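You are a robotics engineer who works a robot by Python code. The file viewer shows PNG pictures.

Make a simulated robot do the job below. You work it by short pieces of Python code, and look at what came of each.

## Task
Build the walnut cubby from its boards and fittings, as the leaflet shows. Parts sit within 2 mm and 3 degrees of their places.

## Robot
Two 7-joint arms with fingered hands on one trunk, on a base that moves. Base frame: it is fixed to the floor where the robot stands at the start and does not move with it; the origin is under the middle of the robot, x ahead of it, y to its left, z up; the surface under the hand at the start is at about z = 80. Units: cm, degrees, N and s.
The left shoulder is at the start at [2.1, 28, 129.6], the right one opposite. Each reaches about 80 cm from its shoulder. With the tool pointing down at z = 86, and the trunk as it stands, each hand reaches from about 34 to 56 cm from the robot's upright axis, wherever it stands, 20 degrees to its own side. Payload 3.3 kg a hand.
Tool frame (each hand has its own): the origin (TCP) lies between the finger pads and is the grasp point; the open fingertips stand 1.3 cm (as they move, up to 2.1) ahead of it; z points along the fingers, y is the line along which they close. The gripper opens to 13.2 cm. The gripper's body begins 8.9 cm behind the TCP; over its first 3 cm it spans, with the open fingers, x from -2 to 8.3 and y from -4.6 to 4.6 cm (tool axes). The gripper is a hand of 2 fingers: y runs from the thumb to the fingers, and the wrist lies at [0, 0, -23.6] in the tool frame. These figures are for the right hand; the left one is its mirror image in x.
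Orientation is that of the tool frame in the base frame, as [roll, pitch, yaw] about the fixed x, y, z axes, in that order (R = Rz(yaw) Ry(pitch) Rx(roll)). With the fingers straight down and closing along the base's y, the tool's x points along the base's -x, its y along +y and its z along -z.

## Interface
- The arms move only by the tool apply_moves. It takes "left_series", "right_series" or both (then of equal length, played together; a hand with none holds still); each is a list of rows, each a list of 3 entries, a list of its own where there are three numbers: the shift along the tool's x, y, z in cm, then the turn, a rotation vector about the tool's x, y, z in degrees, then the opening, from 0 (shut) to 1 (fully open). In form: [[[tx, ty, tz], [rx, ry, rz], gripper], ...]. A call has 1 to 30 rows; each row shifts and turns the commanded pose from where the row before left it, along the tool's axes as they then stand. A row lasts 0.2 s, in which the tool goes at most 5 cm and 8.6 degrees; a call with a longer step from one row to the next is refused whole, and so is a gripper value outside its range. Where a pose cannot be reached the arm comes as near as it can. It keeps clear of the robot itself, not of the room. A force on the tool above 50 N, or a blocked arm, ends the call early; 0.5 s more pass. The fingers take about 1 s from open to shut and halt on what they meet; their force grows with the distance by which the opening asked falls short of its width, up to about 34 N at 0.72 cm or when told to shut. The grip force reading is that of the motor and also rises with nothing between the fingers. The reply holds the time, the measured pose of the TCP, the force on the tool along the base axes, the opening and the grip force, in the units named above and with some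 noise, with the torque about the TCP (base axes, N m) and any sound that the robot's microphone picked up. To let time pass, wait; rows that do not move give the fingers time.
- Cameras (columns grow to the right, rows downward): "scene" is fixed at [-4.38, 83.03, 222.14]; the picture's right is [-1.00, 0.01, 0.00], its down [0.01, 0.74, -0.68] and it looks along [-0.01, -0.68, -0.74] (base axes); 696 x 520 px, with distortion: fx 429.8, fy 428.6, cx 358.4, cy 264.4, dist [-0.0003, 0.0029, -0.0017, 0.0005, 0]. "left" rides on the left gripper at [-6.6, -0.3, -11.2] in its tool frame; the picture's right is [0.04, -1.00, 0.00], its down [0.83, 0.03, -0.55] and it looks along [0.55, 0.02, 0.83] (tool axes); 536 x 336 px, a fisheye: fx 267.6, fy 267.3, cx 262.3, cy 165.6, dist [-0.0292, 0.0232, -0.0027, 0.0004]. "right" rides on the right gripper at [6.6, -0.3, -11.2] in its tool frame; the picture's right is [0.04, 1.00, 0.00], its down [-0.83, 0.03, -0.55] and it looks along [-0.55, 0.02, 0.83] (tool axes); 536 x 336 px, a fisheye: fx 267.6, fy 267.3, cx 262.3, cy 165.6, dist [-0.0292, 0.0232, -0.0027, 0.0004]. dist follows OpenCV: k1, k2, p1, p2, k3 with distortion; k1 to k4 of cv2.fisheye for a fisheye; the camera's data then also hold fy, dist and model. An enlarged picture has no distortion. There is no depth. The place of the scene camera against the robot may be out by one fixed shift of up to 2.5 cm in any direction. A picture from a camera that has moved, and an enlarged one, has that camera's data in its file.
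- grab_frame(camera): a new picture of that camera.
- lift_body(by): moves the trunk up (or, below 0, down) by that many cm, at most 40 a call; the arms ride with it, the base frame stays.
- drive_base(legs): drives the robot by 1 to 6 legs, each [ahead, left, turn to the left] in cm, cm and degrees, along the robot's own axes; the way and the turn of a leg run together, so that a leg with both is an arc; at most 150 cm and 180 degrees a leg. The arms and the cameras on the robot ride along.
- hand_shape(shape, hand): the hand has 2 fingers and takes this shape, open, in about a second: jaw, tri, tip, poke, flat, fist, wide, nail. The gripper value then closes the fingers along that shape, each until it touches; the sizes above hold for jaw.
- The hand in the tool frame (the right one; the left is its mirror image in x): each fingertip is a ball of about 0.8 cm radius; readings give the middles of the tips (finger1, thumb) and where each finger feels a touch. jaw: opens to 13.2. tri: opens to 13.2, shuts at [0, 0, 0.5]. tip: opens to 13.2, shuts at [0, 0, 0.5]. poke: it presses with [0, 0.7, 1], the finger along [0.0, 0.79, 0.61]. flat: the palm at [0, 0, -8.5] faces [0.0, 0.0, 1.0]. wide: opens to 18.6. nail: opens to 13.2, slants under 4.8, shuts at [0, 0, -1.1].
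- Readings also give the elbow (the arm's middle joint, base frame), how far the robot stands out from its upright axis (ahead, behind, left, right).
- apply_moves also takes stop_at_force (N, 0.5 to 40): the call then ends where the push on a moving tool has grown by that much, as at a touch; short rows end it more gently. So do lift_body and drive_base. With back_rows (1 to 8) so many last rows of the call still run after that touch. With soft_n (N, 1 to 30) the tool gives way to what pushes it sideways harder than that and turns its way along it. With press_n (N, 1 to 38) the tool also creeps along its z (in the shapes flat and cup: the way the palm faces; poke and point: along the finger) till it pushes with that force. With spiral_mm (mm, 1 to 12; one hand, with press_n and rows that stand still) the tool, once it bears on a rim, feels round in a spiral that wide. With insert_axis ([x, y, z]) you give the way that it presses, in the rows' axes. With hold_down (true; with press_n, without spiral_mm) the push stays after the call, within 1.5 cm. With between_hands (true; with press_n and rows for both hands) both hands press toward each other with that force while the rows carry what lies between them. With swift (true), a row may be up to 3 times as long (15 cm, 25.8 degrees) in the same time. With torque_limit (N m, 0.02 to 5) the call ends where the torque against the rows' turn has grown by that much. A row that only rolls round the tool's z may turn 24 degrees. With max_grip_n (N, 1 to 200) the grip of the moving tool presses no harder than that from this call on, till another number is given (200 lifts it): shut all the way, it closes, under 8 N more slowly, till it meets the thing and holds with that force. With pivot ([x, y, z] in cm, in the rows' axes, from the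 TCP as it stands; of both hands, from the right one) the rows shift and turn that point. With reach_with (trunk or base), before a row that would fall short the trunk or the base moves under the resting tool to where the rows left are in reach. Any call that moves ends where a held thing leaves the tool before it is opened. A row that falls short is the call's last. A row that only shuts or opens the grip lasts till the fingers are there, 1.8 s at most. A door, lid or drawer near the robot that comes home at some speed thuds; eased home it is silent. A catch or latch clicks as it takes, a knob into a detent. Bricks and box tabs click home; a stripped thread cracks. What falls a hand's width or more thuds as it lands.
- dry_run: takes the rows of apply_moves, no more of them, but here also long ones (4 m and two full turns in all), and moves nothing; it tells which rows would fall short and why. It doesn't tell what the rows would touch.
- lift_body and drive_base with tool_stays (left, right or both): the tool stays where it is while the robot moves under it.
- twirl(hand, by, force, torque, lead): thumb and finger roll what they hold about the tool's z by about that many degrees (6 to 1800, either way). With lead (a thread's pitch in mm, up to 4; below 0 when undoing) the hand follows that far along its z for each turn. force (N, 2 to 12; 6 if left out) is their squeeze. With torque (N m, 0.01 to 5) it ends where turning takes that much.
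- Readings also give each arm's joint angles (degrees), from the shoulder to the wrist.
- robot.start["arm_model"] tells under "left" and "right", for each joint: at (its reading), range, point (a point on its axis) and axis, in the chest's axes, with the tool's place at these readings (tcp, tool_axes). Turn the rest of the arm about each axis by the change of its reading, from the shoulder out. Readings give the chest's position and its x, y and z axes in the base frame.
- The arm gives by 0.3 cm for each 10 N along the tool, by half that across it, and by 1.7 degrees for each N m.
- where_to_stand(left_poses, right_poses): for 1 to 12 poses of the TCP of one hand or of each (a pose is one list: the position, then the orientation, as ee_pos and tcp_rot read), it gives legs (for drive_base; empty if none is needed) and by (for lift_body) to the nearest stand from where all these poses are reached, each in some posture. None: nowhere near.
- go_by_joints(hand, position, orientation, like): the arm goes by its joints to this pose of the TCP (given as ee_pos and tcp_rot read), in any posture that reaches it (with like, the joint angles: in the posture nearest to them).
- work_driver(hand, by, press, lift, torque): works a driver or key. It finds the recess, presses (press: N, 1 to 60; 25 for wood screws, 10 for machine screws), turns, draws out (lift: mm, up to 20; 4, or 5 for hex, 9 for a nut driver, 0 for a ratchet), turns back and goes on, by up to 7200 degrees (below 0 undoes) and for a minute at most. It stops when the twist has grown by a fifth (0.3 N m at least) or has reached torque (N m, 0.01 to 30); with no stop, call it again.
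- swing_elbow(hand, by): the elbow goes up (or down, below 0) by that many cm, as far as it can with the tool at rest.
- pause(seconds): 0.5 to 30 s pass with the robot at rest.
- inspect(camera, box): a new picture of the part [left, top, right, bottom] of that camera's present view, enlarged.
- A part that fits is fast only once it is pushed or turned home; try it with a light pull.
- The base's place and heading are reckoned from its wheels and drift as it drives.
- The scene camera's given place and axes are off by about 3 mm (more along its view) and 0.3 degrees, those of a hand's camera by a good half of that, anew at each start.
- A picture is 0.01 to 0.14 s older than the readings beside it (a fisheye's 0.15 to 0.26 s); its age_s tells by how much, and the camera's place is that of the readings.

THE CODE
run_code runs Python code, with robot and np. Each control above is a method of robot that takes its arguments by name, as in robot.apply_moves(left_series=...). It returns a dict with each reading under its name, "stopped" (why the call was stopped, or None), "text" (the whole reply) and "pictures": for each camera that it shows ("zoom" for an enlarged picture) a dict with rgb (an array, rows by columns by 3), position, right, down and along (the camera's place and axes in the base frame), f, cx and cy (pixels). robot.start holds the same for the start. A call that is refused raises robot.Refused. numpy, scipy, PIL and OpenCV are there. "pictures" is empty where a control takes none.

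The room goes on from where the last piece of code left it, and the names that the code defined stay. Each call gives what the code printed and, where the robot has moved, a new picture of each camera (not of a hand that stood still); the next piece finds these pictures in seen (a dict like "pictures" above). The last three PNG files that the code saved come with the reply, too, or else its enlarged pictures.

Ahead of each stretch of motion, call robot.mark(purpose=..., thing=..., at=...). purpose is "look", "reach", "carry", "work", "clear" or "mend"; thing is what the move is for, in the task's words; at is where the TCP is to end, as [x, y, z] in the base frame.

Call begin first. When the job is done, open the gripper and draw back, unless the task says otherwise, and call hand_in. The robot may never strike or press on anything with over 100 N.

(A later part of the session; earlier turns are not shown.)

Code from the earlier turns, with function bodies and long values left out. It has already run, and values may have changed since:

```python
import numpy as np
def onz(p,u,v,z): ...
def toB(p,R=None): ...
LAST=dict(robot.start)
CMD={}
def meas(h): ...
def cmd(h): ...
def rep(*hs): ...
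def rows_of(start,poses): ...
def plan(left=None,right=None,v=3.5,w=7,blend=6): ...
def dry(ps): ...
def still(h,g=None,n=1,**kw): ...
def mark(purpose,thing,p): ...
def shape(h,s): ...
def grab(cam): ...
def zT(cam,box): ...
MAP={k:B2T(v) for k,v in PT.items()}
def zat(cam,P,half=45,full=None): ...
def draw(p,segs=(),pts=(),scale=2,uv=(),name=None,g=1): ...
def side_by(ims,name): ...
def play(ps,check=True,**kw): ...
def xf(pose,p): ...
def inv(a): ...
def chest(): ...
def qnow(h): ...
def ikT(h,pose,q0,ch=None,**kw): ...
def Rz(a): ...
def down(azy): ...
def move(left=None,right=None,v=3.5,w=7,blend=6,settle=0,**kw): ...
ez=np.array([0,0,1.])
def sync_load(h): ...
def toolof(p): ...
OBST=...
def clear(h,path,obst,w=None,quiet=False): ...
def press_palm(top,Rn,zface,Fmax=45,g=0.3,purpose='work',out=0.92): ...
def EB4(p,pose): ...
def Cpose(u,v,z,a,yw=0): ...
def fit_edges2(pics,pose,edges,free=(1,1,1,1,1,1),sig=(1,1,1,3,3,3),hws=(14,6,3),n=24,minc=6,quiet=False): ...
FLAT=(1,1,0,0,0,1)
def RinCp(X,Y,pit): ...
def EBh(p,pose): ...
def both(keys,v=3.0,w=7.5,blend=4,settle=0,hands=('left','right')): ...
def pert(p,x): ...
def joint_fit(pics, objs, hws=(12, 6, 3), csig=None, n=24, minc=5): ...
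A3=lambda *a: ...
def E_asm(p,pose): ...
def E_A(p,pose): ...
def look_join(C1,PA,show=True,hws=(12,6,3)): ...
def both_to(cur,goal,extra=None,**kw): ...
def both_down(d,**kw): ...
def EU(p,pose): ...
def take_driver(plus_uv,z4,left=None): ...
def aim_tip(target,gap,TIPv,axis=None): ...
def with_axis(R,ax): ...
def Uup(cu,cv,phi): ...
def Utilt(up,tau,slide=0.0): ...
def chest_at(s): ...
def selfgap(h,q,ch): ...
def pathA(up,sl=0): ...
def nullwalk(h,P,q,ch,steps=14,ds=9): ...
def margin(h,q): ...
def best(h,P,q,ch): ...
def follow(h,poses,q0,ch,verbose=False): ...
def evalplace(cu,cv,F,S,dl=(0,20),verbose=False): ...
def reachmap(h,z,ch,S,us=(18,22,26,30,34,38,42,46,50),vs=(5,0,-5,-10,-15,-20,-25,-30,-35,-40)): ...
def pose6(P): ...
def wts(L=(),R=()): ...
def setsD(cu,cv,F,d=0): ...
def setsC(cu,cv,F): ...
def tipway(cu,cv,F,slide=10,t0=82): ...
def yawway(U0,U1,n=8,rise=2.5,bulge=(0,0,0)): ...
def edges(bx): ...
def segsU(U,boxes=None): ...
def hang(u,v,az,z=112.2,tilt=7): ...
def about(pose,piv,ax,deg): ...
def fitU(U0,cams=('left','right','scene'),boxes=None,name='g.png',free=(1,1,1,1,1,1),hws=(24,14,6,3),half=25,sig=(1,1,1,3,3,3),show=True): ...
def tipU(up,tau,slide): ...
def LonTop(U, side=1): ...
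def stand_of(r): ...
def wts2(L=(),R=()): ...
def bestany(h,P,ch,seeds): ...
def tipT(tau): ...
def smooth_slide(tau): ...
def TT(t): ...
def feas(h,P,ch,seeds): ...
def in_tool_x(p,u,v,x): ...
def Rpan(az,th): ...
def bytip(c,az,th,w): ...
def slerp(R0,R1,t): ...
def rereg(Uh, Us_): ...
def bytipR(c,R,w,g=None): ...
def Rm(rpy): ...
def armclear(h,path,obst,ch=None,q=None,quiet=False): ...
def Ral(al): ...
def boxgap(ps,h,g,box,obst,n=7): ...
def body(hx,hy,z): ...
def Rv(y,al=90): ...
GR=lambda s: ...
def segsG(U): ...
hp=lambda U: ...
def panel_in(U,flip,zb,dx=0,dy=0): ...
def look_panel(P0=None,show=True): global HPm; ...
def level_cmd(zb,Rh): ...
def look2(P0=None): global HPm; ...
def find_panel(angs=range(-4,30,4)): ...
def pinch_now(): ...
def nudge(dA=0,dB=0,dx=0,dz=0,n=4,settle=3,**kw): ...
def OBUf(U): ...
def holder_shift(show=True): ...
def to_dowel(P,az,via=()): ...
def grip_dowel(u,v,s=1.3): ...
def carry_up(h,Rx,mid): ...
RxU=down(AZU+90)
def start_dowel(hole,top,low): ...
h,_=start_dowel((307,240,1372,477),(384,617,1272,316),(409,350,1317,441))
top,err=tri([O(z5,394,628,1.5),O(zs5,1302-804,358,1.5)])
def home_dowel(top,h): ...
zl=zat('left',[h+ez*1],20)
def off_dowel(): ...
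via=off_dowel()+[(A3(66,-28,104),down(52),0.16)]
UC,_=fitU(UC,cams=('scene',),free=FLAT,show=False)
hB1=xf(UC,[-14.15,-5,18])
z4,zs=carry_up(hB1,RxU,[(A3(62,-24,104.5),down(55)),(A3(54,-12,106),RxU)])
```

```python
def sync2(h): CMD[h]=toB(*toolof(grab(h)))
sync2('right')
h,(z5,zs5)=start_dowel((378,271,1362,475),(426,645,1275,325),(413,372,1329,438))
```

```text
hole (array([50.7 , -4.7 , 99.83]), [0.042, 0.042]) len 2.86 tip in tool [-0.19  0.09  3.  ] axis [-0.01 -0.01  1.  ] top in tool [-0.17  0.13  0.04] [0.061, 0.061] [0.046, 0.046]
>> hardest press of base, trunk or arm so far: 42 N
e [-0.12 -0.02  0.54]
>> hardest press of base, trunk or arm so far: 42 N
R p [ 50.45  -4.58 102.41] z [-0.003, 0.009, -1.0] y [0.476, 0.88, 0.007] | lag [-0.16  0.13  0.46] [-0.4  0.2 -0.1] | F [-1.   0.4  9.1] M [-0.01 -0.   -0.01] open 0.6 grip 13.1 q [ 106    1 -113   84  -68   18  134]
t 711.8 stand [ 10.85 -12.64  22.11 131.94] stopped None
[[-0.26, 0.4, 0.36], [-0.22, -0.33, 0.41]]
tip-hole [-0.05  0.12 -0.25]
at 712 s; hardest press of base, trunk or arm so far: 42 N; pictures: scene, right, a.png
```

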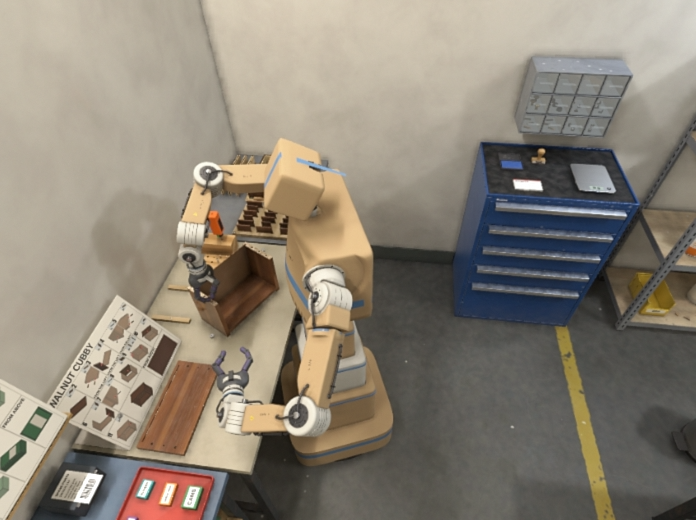

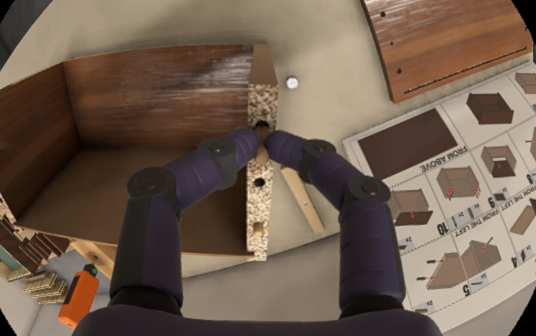

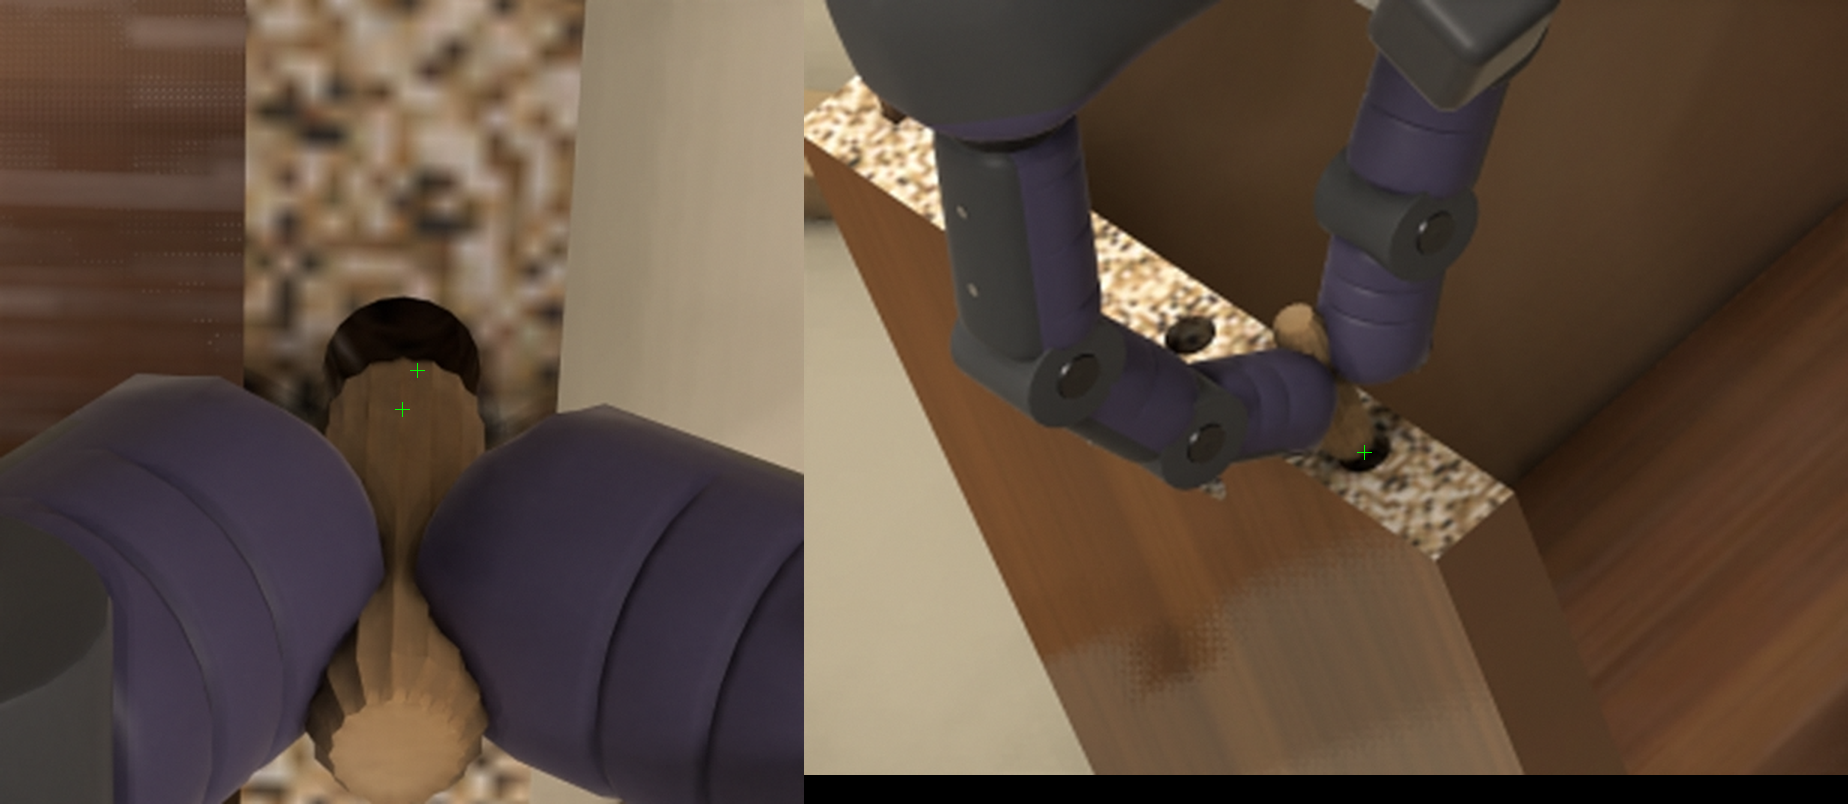

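```python
p,R=cmd('right'); mark('mend','dowel',p+ez*1.0)
move(right=[(p+ez*1.0,R)],v=0.4,settle=2); rep('right'); print(LAST.get('right_touch'))
z4=zT('right',[228,105,296,173]); zs=zat('scene',[h+ez*1.5],6); side_by([draw(z4,scale=1.5,pts=[h]),draw(zs,scale=1.5,pts=[h])],'a.png')
```

```text
>> hardest press of base, trunk or arm so far: 42 N
>> stopped in row 5 (right hand): the held thing left the tool; the commanded pose is now the measured one
R p [ 50.58  -4.69 102.76] z [-0.003, 0.009, -1.0] y [0.474, 0.881, 0.007] | lag [0. 0. 0.] [0. 0. 0.] | F [-0.3 -0.2  0. ] M [ 0.03 -0.03  0.  ] open 0.01 grip 7.6 q [ 106    1 -112   84  -69   18  134]
t 713.0 stand [ 10.85 -12.64  22.11 131.88] stopped stopped in row 5 (right hand): the held thing left the tool; the commanded pose is now the measured one
None
at 713 s; hardest press of base, trunk or arm so far: 42 N; pictures: scene, right, a.png
```

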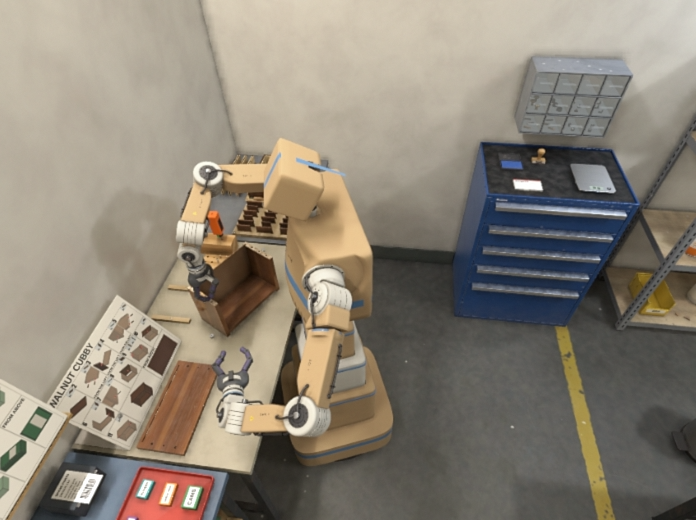

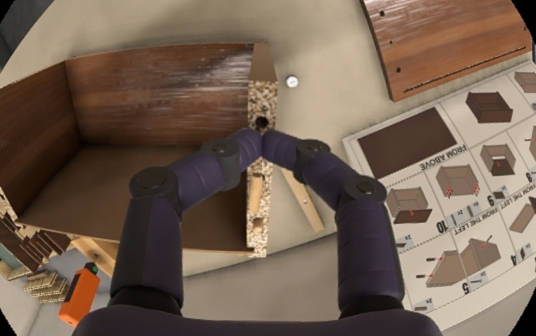

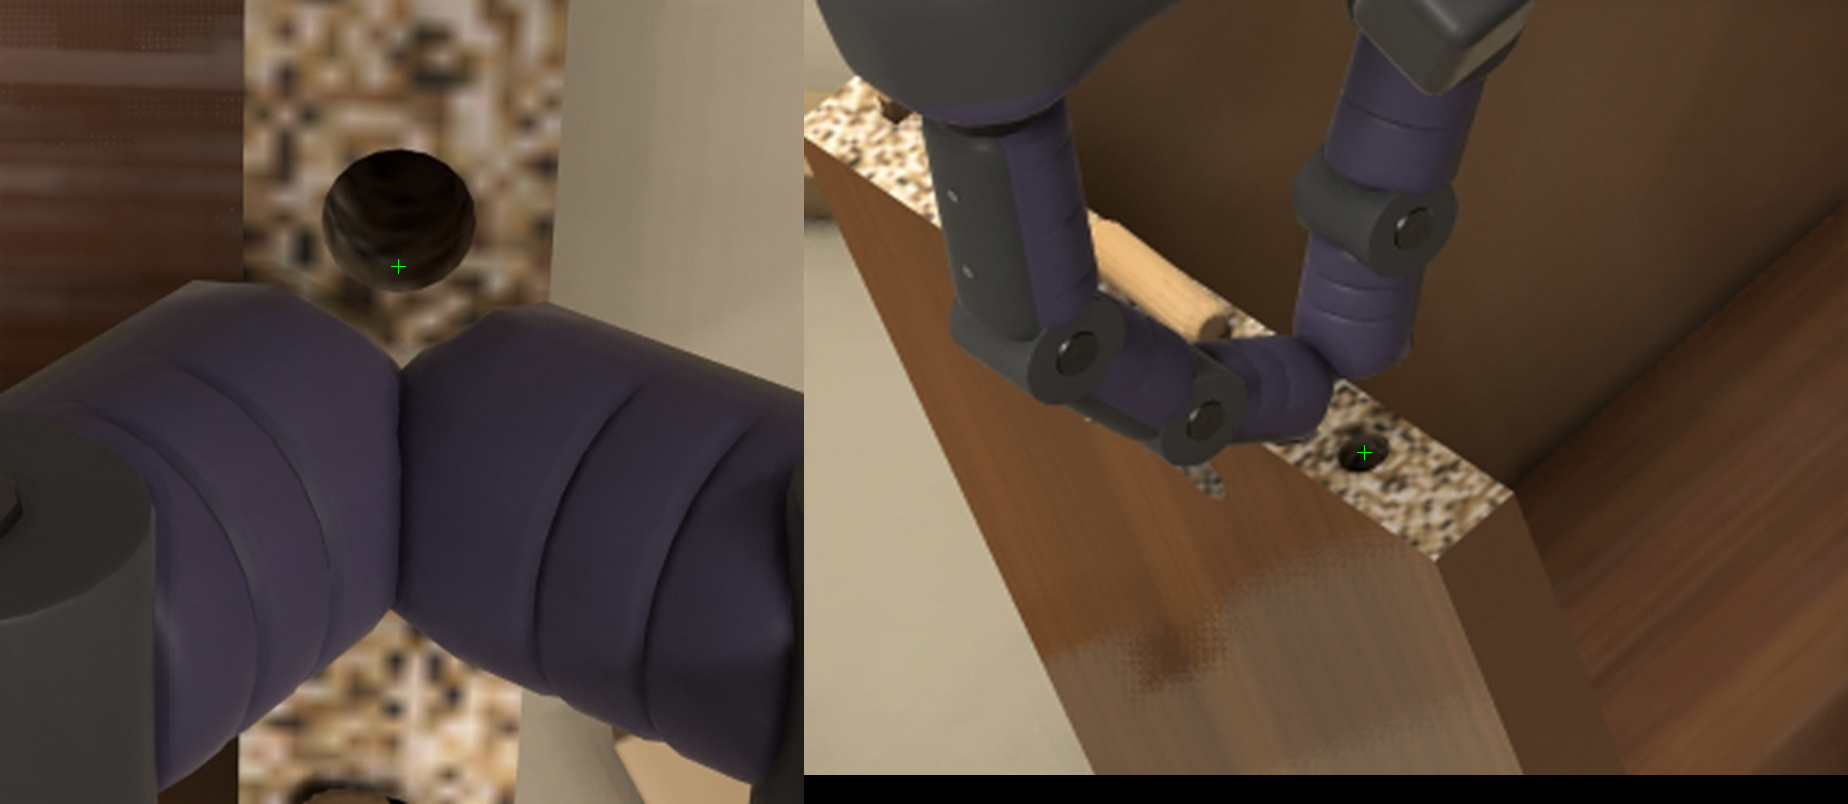

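```python
print(LAST['clock'])
z4=zT('right',[222,160,292,240]); zs=zat('scene',[xf(UC,[-14.15,0,18.4])],8); zl=zat('left',[xf(UC,[-14.15,0,18.4])],18)
side_by([draw(z4,scale=1.3),draw(zs,scale=1.5)],'a.png'); draw(zl,scale=1.3,name='b.png')
```

```text
713.0
at 713 s; hardest press of base, trunk or arm so far: 42 N; pictures: a.png, b.png
```

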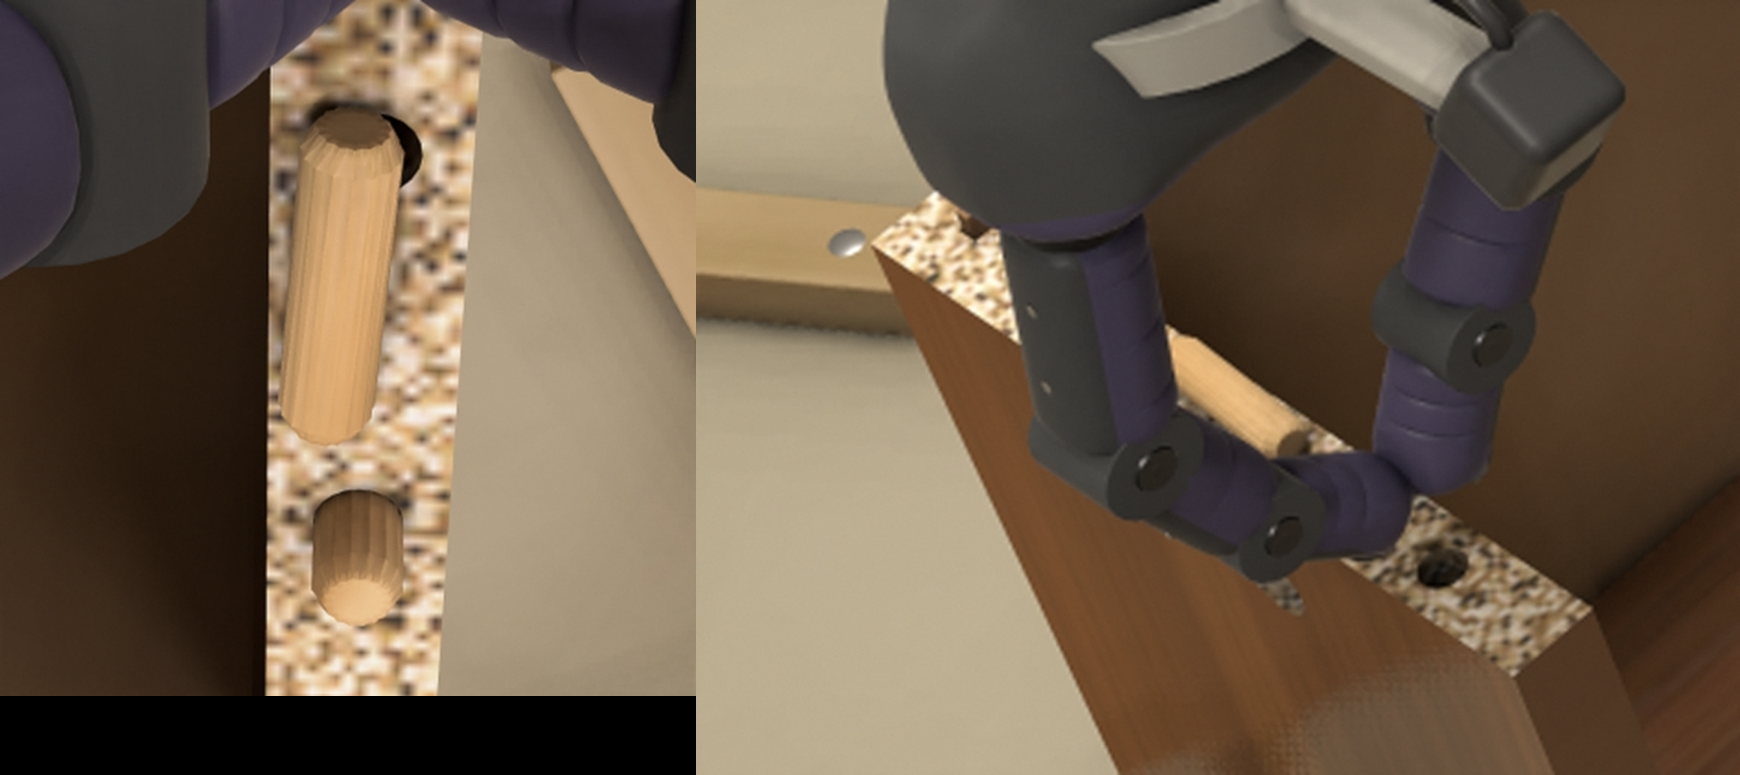

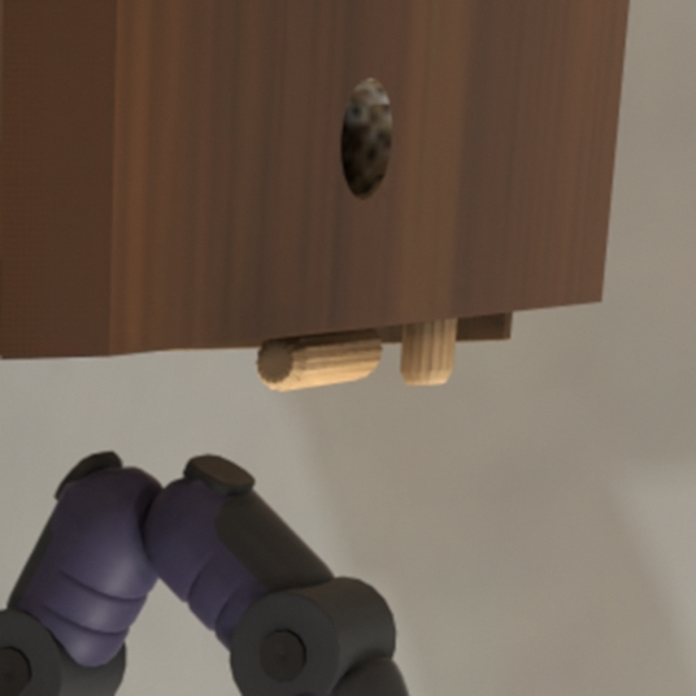

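```python
UC,_=fitU(UC,cams=('scene',),free=FLAT,show=False); ob=dict(OBST); ob.update(OBUf(UC)); hB1=xf(UC,[-14.15,-5,18])
e0=onz(z4,352/1.3,132/1.3,100.45); e1_=onz(z4,327/1.3,425/1.3,100.45); print(xf(inv(UC),e0),xf(inv(UC),e1_),xf(inv(UC),onz(z4,358/1.3,600/1.3,100.95)))
def Rlev(az,up=1,pitch=0):
    z=Rz(az)@A3(np.cos(np.radians(pitch)),0,-np.sin(np.radians(pitch))); y=np.cross(z,ez*up); y/=np.linalg.norm(y); return np.c_[np.cross(y,z),y,z]
SH=[[-9,20,-10,78,46,5,120],[30,20,-40,100,60,-25,60],[73,80,-109,102,8,69,150],[40,30,-60,110,30,-30,150],[60,40,-80,120,0,0,-150]]
for az in(0,15,30,45,60,75):
    for upc in(1,-1):
        R_=Rlev(az,upc); P_=(hB1+ez*2.2+R_[:,2]*0.8,R_); out=[]
        for q in SH:
            x,e,m_,g=best('right',P_,np.array(q,float),chest())
            if e<0.3: out.append((round(min(m_/4,g),1),np.round(x).astype(int).tolist(),min(v[0] for v in armclear('right',[P_],ob,q=x,quiet=True).values())))
        print(az,upc,max(out) if out else None,min(v[0] for v in clear('right',[P_+(0.05,)],ob,quiet=True).values()))
```

```text
fit: d [-0.    0.    0.    0.    0.    0.01] inliers 203/204
[-13.85  -1.68  18.4 ] [-13.73   1.25  18.4 ] [-14.04   2.74  18.9 ]
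0 1 None 1.3
0 -1 None 1.3
15 1 (2.0, [0, -5, -68, 91, 75, 1, 84], 11.2) 1.2
15 -1 (2.0, [0, -5, -68, 91, 74, 1, -96], 11.2) 1.2
30 1 (2.5, [4, 12, -74, 103, 67, -8, 90], 6.3) 1.1
30 -1 (2.5, [5, 12, -75, 103, 67, -8, -90], 6.1) 1.1
45 1 (3.7, [23, 28, -96, 108, 68, -15, 108], 0.4) 1.2
45 -1 (3.7, [24, 27, -97, 108, 69, -15, -72], 0.4) 1.2
60 1 (7.2, [8, 36, -62, 111, 26, -2, 114], -1.9) -0.4
60 -1 (7.2, [8, 36, -63, 111, 26, -2, -65], -1.9) -0.4
75 1 (10.0, [-4, 19, -14, 104, -35, 7, 107], -1.0) 0.2
75 -1 (10.1, [44, 45, -105, 104, 41, 5, -41], -1.2) 0.2
at 713 s; hardest press of base, trunk or arm so far: 42 N; pictures: 1410_zoom.png
```

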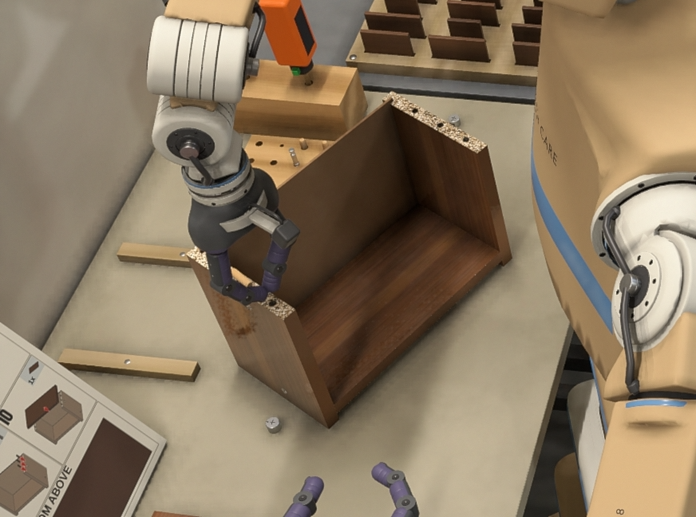

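```python
dY=(e1_-e0)/np.linalg.norm(e1_-e0); azd=np.degrees(np.arctan2(dY[1],dY[0])); Rn_=down(azd+90); gp=e0+dY*0.95; print(azd,gp)
sync2('right'); mark('mend','dowel',np.r_[gp[:2],100.2])
move(right=[(np.r_[gp[:2],103.6],Rn_,0.0)],v=1.5)
shape('right','nail')
move(right=[(np.r_[gp[:2],102.3],Rn_,0.16)],v=1.5,settle=3); rep('right'); print(LAST['right_fingertips'])
z4=zT('right',[200,80,330,210]); zl=zat('left',[gp+ez*1.2],26); zs=zat('scene',[gp+ez*1],10)
side_by([draw(z4,scale=1.2,pts=[gp]),draw(zl,scale=1.2),draw(zs,scale=0.95)],'a.png')
```

```text
-30.742503692722163 [ 54.16  -6.81 100.45]
>> hardest press of base, trunk or arm so far: 42 N
>> hardest press of base, trunk or arm so far: 42 N
>> hardest press of base, trunk or arm so far: 42 N
R p [ 54.17  -6.95 102.43] z [0.004, -0.0, -1.0] y [0.51, 0.86, 0.002] | lag [ 0.   -0.14  0.13] [-0.  -0.2  0.1] | F [ 0.2 -0.4 -0.6] M [-0.01  0.03  0.01] open 2.03 grip 0.0 q [ 106    4 -115   80  -69   19  129]
t 719.6 stand [ 10.85 -12.64  22.11 131.88] stopped None
[[0.01, 1.8, -1.12], [0.07, -1.93, -1.12]]
at 720 s; hardest press of base, trunk or arm so far: 42 N; pictures: scene, right, a.png
```

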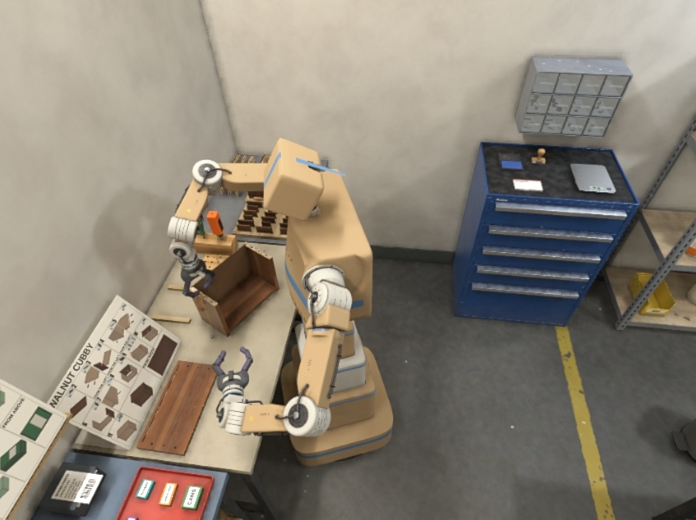

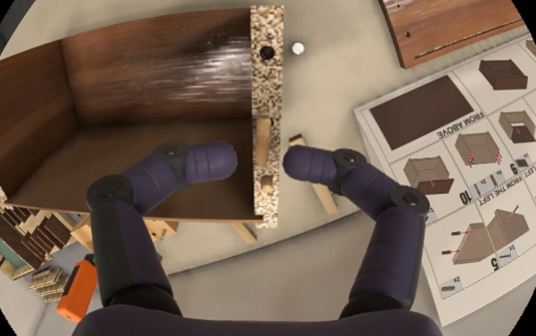

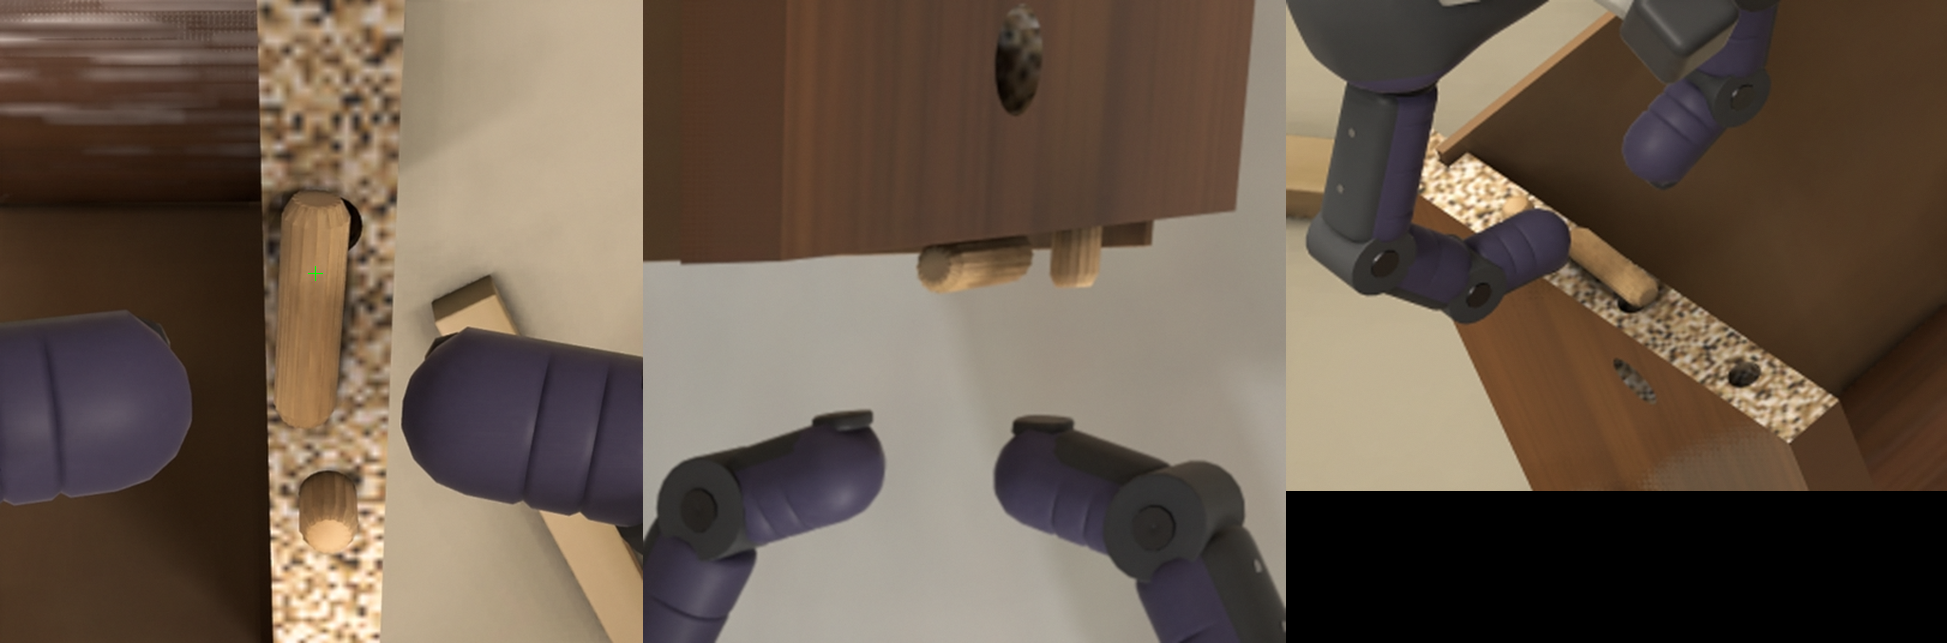

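```python
t=toolof(z4); dw=onz(z4,313/1.2,275/1.2,100.45); print(dw-gp, t[0])
p,R=cmd('right'); tg=np.r_[(gp-UC[1][:,0]*0.08)[:2],100.3]; q=p+(tg-t[0])
move(right=[(np.r_[q[:2],q[2]+1.0],R,0.14),(q,R,0.135)],v=0.5,blend=0.2,settle=3); rep('right'); print(LAST['right_fingertips'],LAST.get('right_touch'))
z4=zT('right',[222,105,302,185]); zl=zat('left',[gp+ez*0.1],14); print(toolof(z4)[0]-tg)
side_by([draw(z4,scale=1.3),draw(zl,scale=1.8)],'a.png')
```

```text
[-0.   -0.04  0.  ] [ 54.05  -6.88 102.36]
>> hardest press of base, trunk or arm so far: 42 N
R p [ 54.32  -6.82 100.42] z [0.004, -0.0, -1.0] y [0.51, 0.86, 0.002] | lag [ 0.01 -0.15  0.18] [-0.  -0.2  0.1] | F [ 0.2  0.4 -0.8] M [ 0.   -0.01  0.  ] open 1.94 grip 0.1 q [ 103    3 -116   78  -68   17  128]
t 721.7 stand [ 10.85 -12.64  22.11 131.88] stopped None
[[-0.04, 1.73, -1.12], [0.04, -1.82, -1.08]] None
[0.08 0.18 0.  ]
at 722 s; hardest press of base, trunk or arm so far: 42 N; pictures: scene, right, a.png
```

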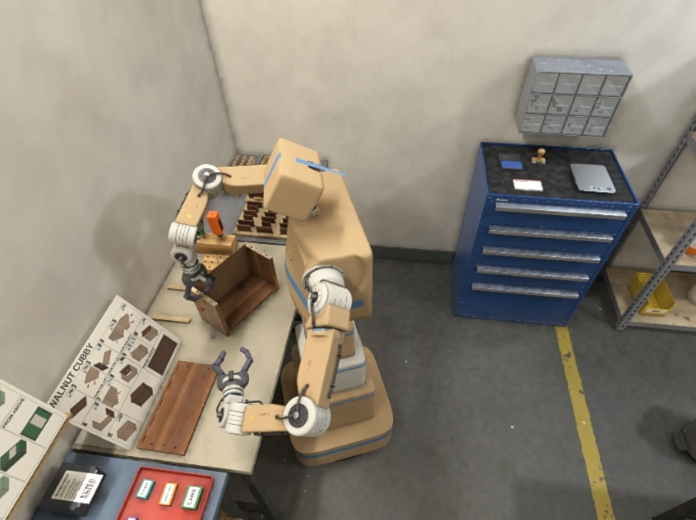

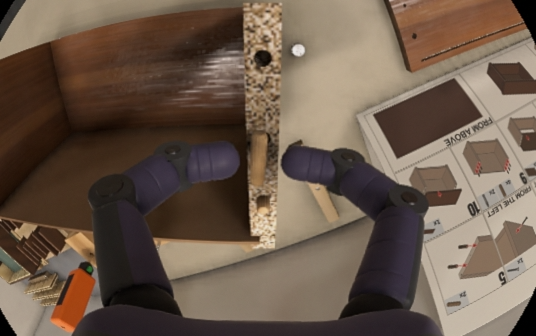

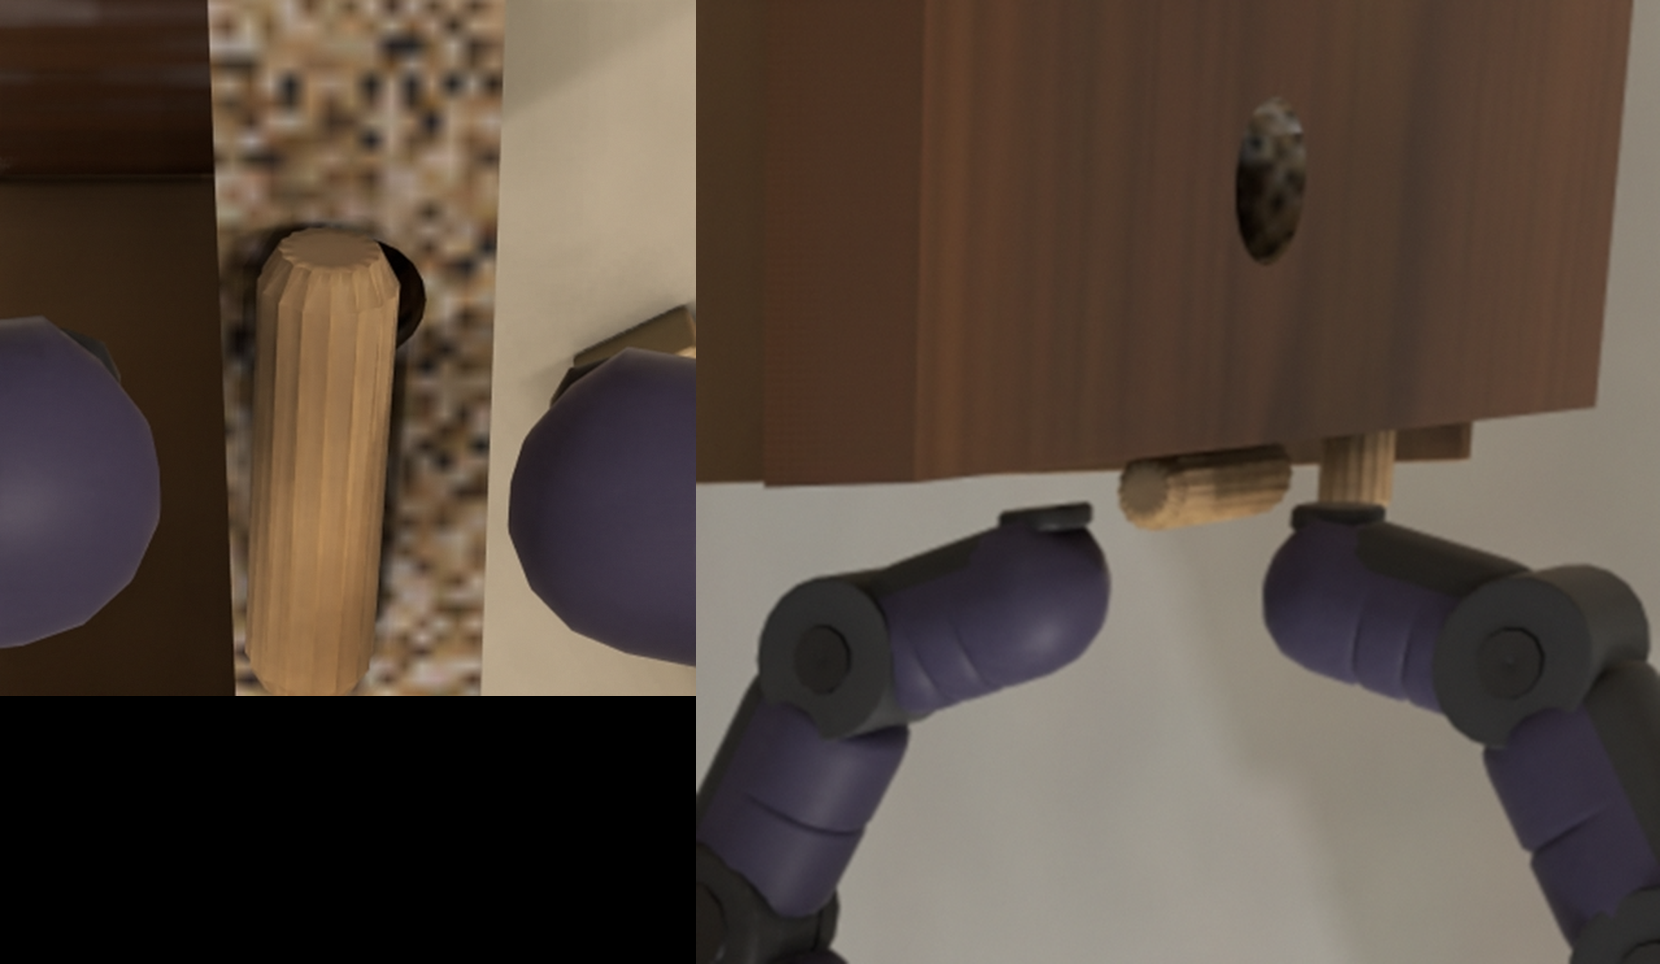

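```python
p,R=cmd('right'); q=p-ez*0.47
move(right=[(q,R,0.135)],v=0.25,settle=2,stop_at_force=3); zl=zat('left',[gp+ez*0.1],14); im0=draw(zl,scale=1.3)
still('right',0.0,max_grip_n=5,check=False); still('right',n=3,check=False); rep('right'); print(LAST['right_fingertips'],LAST.get('right_touch'))
z4=zT('right',[222,105,302,185]); zl=zat('left',[gp+ez*0.1],14)
side_by([draw(z4,scale=1.0),im0,draw(zl,scale=1.3)],'a.png')
```

```text
>> hardest press of base, trunk or arm so far: 42 N
>> hardest press of base, trunk or arm so far: 42 N
>> hardest press of base, trunk or arm so far: 42 N
R p [54.29 -6.66 99.77] z [0.003, -0.002, -1.0] y [0.51, 0.86, -0.0] | lag [-0.02  0.01 -0.  ] [-0.1 -0.2  0.1] | F [-0.3  0.5 -0.4] M [ 0.05 -0.03  0.03] open 0.38 grip 4.5 q [ 102    3 -116   78  -67   17  128]
t 725.0 stand [ 10.85 -12.64  22.11 131.88] stopped None
[[-0.02, 0.76, -1.18], [0.01, -1.17, -1.19]] [[0.0, 0.28, -0.58], [-0.03, -0.5, -0.64]]
at 725 s; hardest press of base, trunk or arm so far: 42 N; pictures: scene, right, a.png
```

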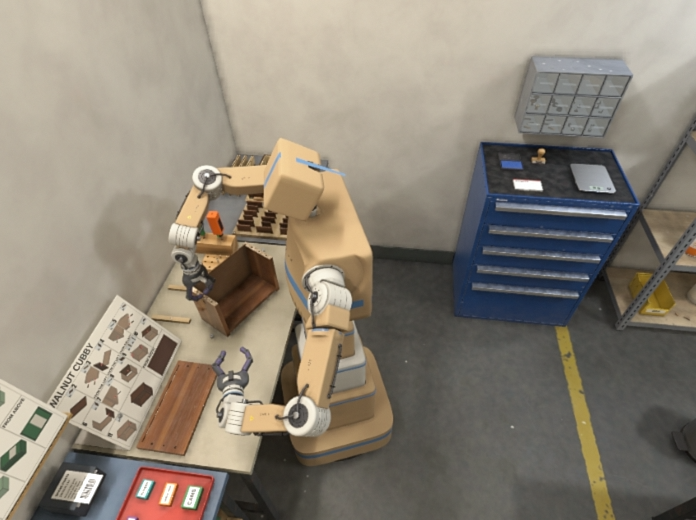

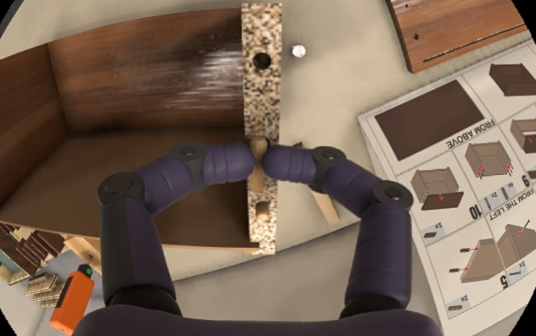

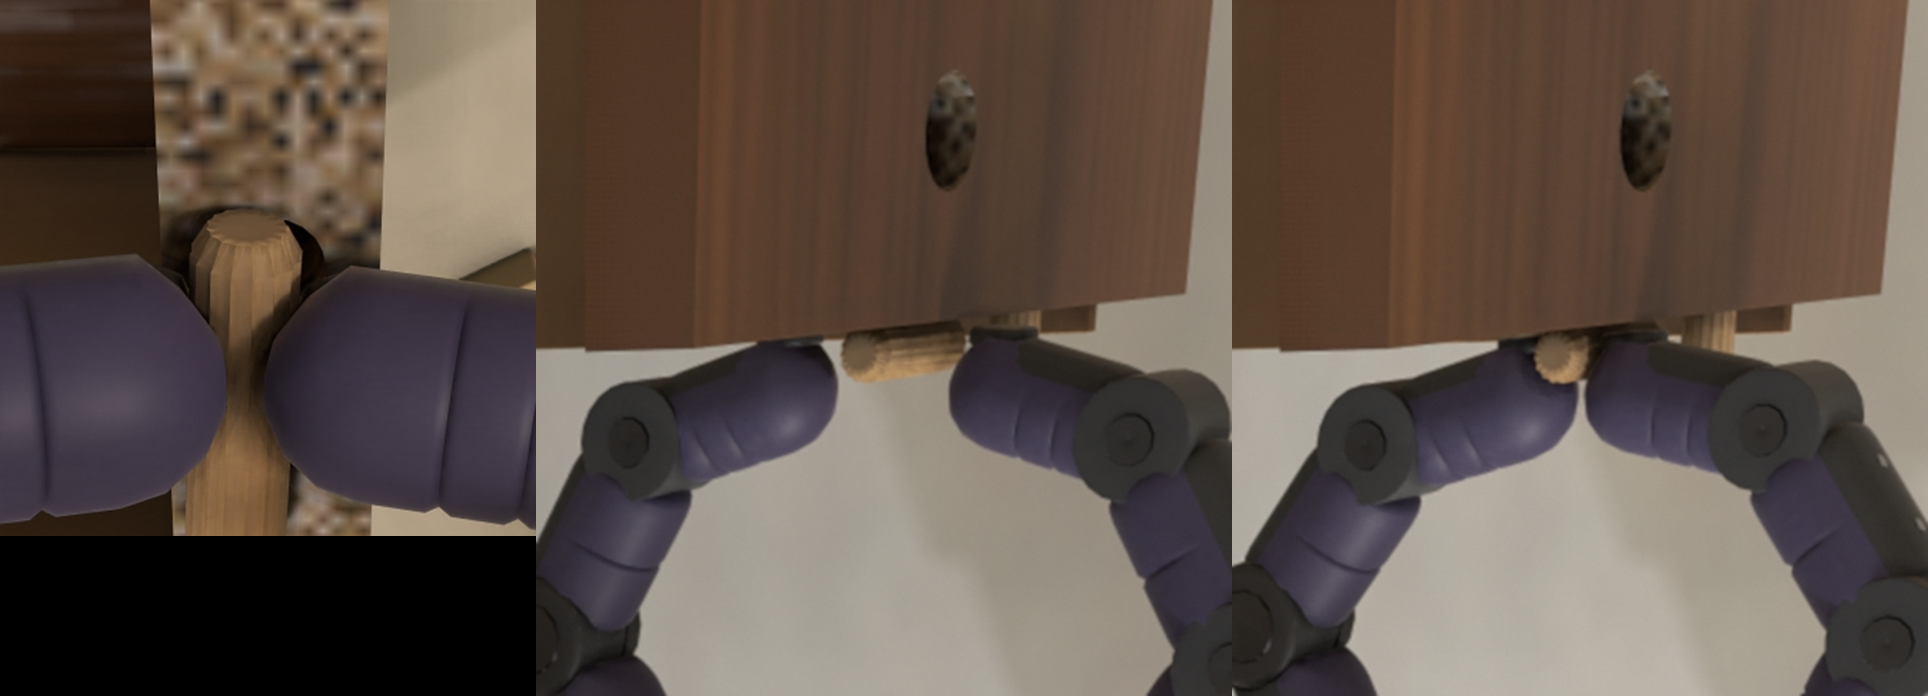

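```python
p,R=cmd('right'); mark('mend','dowel',hB1+ez*2)
play({'right':[(p+ez*z_,R,0) for z_ in(0.3,0.9,1.7,2.3,2.5,2.5)]},check=False); rep('right'); print(LAST['right_fingertips'],LAST.get('right_touch'))
zl=zat('left',[gp+ez*2.6],14); draw(zl,scale=1.3,name='a.png')
RH=Rlev(32,1); DT=A3(-2.0,-0.15,-0.62); GH=(hB1+ez*1.3-RH@DT,RH); p,R=cmd('right')
way=[(p+ez*4+A3(-0.5,0,0),slerp(R,RH,0.15),0),((p+GH[0])/2+ez*7,slerp(R,RH,0.55),0),(GH[0]+ez*3,slerp(R,RH,0.95),0),(GH[0],RH,0)]
ps=plan(right=way,v=2,w=6,blend=2); dry(ps); clear('right',[(x[0],x[1],0.05) for x in ps['right']],ob)
q=qnow('right')
for x in ps['right'][::2]+[ps['right'][-1]]:
    q,e,m_=ikT('right',x[:2],q,iters=30); print(x[0].round(1),q.round().astype(int),round(e,1),{k:v[0] for k,v in armclear('right',[x],ob,q=q,quiet=True).items() if v[0]<6},round(selfgap('right',q,chest()),1))
```

```text
>> hardest press of base, trunk or arm so far: 42 N
R p [ 54.17  -6.73 102.31] z [0.002, 0.001, -1.0] y [0.51, 0.86, 0.002] | lag [-0.15 -0.06  0.04] [ 0.  -0.1  0.1] | F [-0.2 -0.4  0.1] M [-0.03  0.02 -0.01] open 0.36 grip 4.7 q [ 105    4 -114   79  -70   19  128]
t 726.3 stand [ 10.85 -12.64  22.11 131.88] stopped None
[[-0.02, 0.76, -1.18], [0.01, -1.17, -1.19]] [[-0.05, 0.19, -0.55], [0.03, -0.51, -0.63]]
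dry(26): every row is in reach
right fingertips at the last pose, as now bent (base frame): [[50.0, -12.3, 103.4], [49.1, -10.6, 103.4]]
right {'B': (1.3, 0, [0.0, 1.1, 0.5])}
[ 54.3  -6.7 102.6] [ 104    6 -112   80  -70   17  128] 0.0 {} 15.1
[ 54.   -6.7 104.5] [ 104   15 -106   90  -69   12  137] 0.0 {} 16.9
[ 53.8  -6.6 106.4] [102  24 -99 101 -67   5 146] 0.0 {} 17.5
[ 53.5  -6.4 107.2] [ 96  32 -92 110 -65  -4 153] 0.0 {} 16.8
[ 53.3  -6.1 107.9] [ 89  38 -84 118 -63 -14 160] 0.0 {} 15.4
[ 53.1  -5.9 108.7] [ 80  43 -78 125 -60 -24 164] 0.0 {} 13.1
[ 52.9  -5.6 109.4] [ 70  46 -71 131 -55 -35 166] 0.0 {} 10.7
[ 52.6  -5.4 109.5] [ 55  47 -65 135 -43 -47 158] 0.0 {} 8.2
[ 52.3  -5.1 108.7] [ 30  44 -57 136 -10 -55 124] 0.0 {} 5.6
[ 51.9  -4.9 108. ] [  9  31 -53 134  23 -48  86] 0.0 {} 3.0
[ 51.6  -4.6 107.3] [  0  22 -55 130  37 -34  75] 0.0 {'A': 5.0} -0.1
[ 51.3  -4.4 106.6] [ -5  15 -56 123  44 -20  74] 0.0 {'A': 5.9} -2.2
[ 51.2  -4.3 104. ] [ -8   9 -56 112  46  -6  81] 0.0 {} 0.8
[ 51.2  -4.3 103.3] [ -8   8 -56 110  46  -4  83] 0.0 {} 1.5
at 726 s; hardest press of base, trunk or arm so far: 42 N; pictures: scene, right, a.png
```

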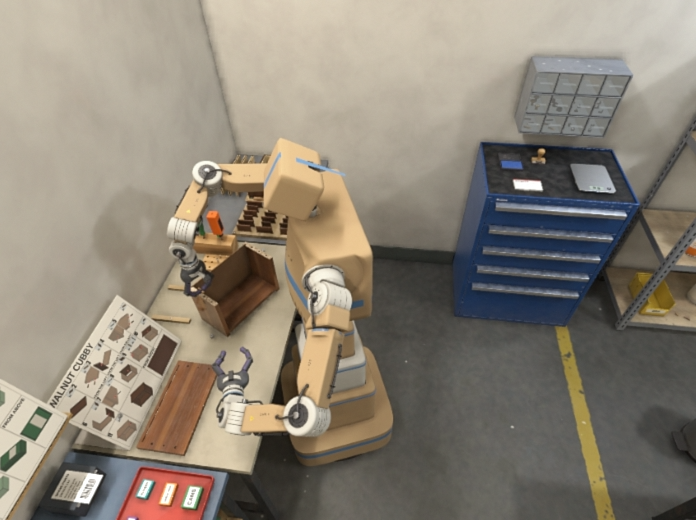

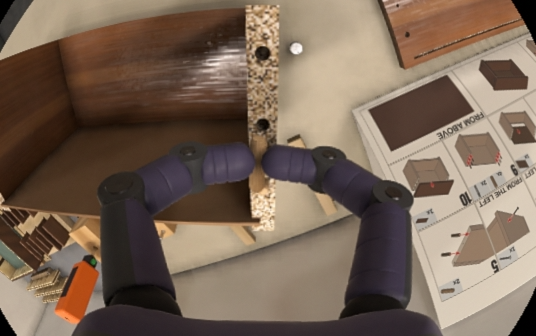

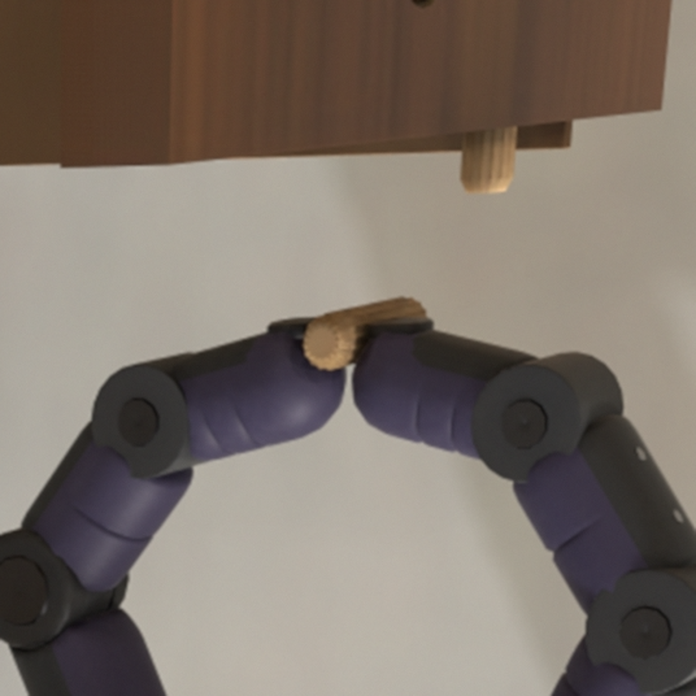

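```python
RH=Rlev(33,1); GH=(hB1+ez*1.4-RH@DT,RH)
way=[(p+ez*3+A3(0.5,0,0),slerp(R,RH,0.15),0),((p+GH[0])/2+ez*4.5+A3(1.5,0,0),slerp(R,RH,0.55),0),(GH[0]+ez*1.5+A3(0.5,0,0),slerp(R,RH,0.93),0),(GH[0],RH,0)]
ps=plan(right=way,v=2,w=6,blend=2); dry(ps); clear('right',[(x[0],x[1],0.05) for x in ps['right']],ob); N=len(ps['right'])
k=N-6; play({'right':ps['right'][:k]},check=False); rep('right'); print(LAST.get('right_touch'))
a=armclear('right',ps['right'][k-1:],ob)
if min(v[0] for v in a.values())>2.5:
    play({'right':ps['right'][k:]+[ps['right'][-1]]*3},check=False); rep('right'); armclear('right',[cmd('right')],ob); print(LAST.get('right_touch'))
    z4=zT('right',[225,120,305,200]); zl=zat('left',[hB1+ez*1.5],16); zs=zat('scene',[hB1+ez*1.5],6)
    side_by([draw(z4,scale=1.2,pts=[hB1]),draw(zl,scale=1.2,pts=[hB1]),draw(zs,scale=0.95,pts=[hB1])],'a.png')
```

```text
dry(25): every row is in reach
right fingertips at the last pose, as now bent (base frame): [[50.0, -12.3, 103.5], [49.1, -10.7, 103.5]]
right {'B': (1.2, 0, [0.0, -1.1, 0.5])}
>> hardest press of base, trunk or arm so far: 42 N
R p [ 52.63  -4.84 106.08] z [0.617, 0.744, -0.258] y [0.784, -0.551, 0.287] | lag [-0.05 -0.11  0.19] [-0.2  0.1  0.1] | F [ 0.4  0.2 -0.4] M [-0.02 -0.06 -0.03] open 0.33 grip 5.3 q [ 38  38 -97 129  57 -44  93]
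t 731.3 stand [ 10.85 -12.64  22.11 131.85] stopped None
[[0.02, 0.25, -0.48], [-0.01, -0.62, -0.52]]
right arm {'A': (3.0, 2)}
>> hardest press of base, trunk or arm so far: 42 N
R p [ 51.06  -4.2  103.6 ] z [0.84, 0.543, 0.003] y [0.543, -0.84, 0.0] | lag [-0.12  0.07  0.15] [ 0.1 -0.2 -0.1] | F [ 0.2  0.7 -0.5] M [-0.    0.01  0.  ] open 0.04 grip 4.7 q [  9  15 -80 108  70 -11  90]
t 733.8 stand [ 10.85 -12.64  22.11 132.  ] stopped None
right arm {'A': (5.1, 0)}
[[0.15, 0.12, -0.47], [0.32, -0.49, -0.39]]
at 734 s; hardest press of base, trunk or arm so far: 42 N; pictures: scene, right, a.png
```

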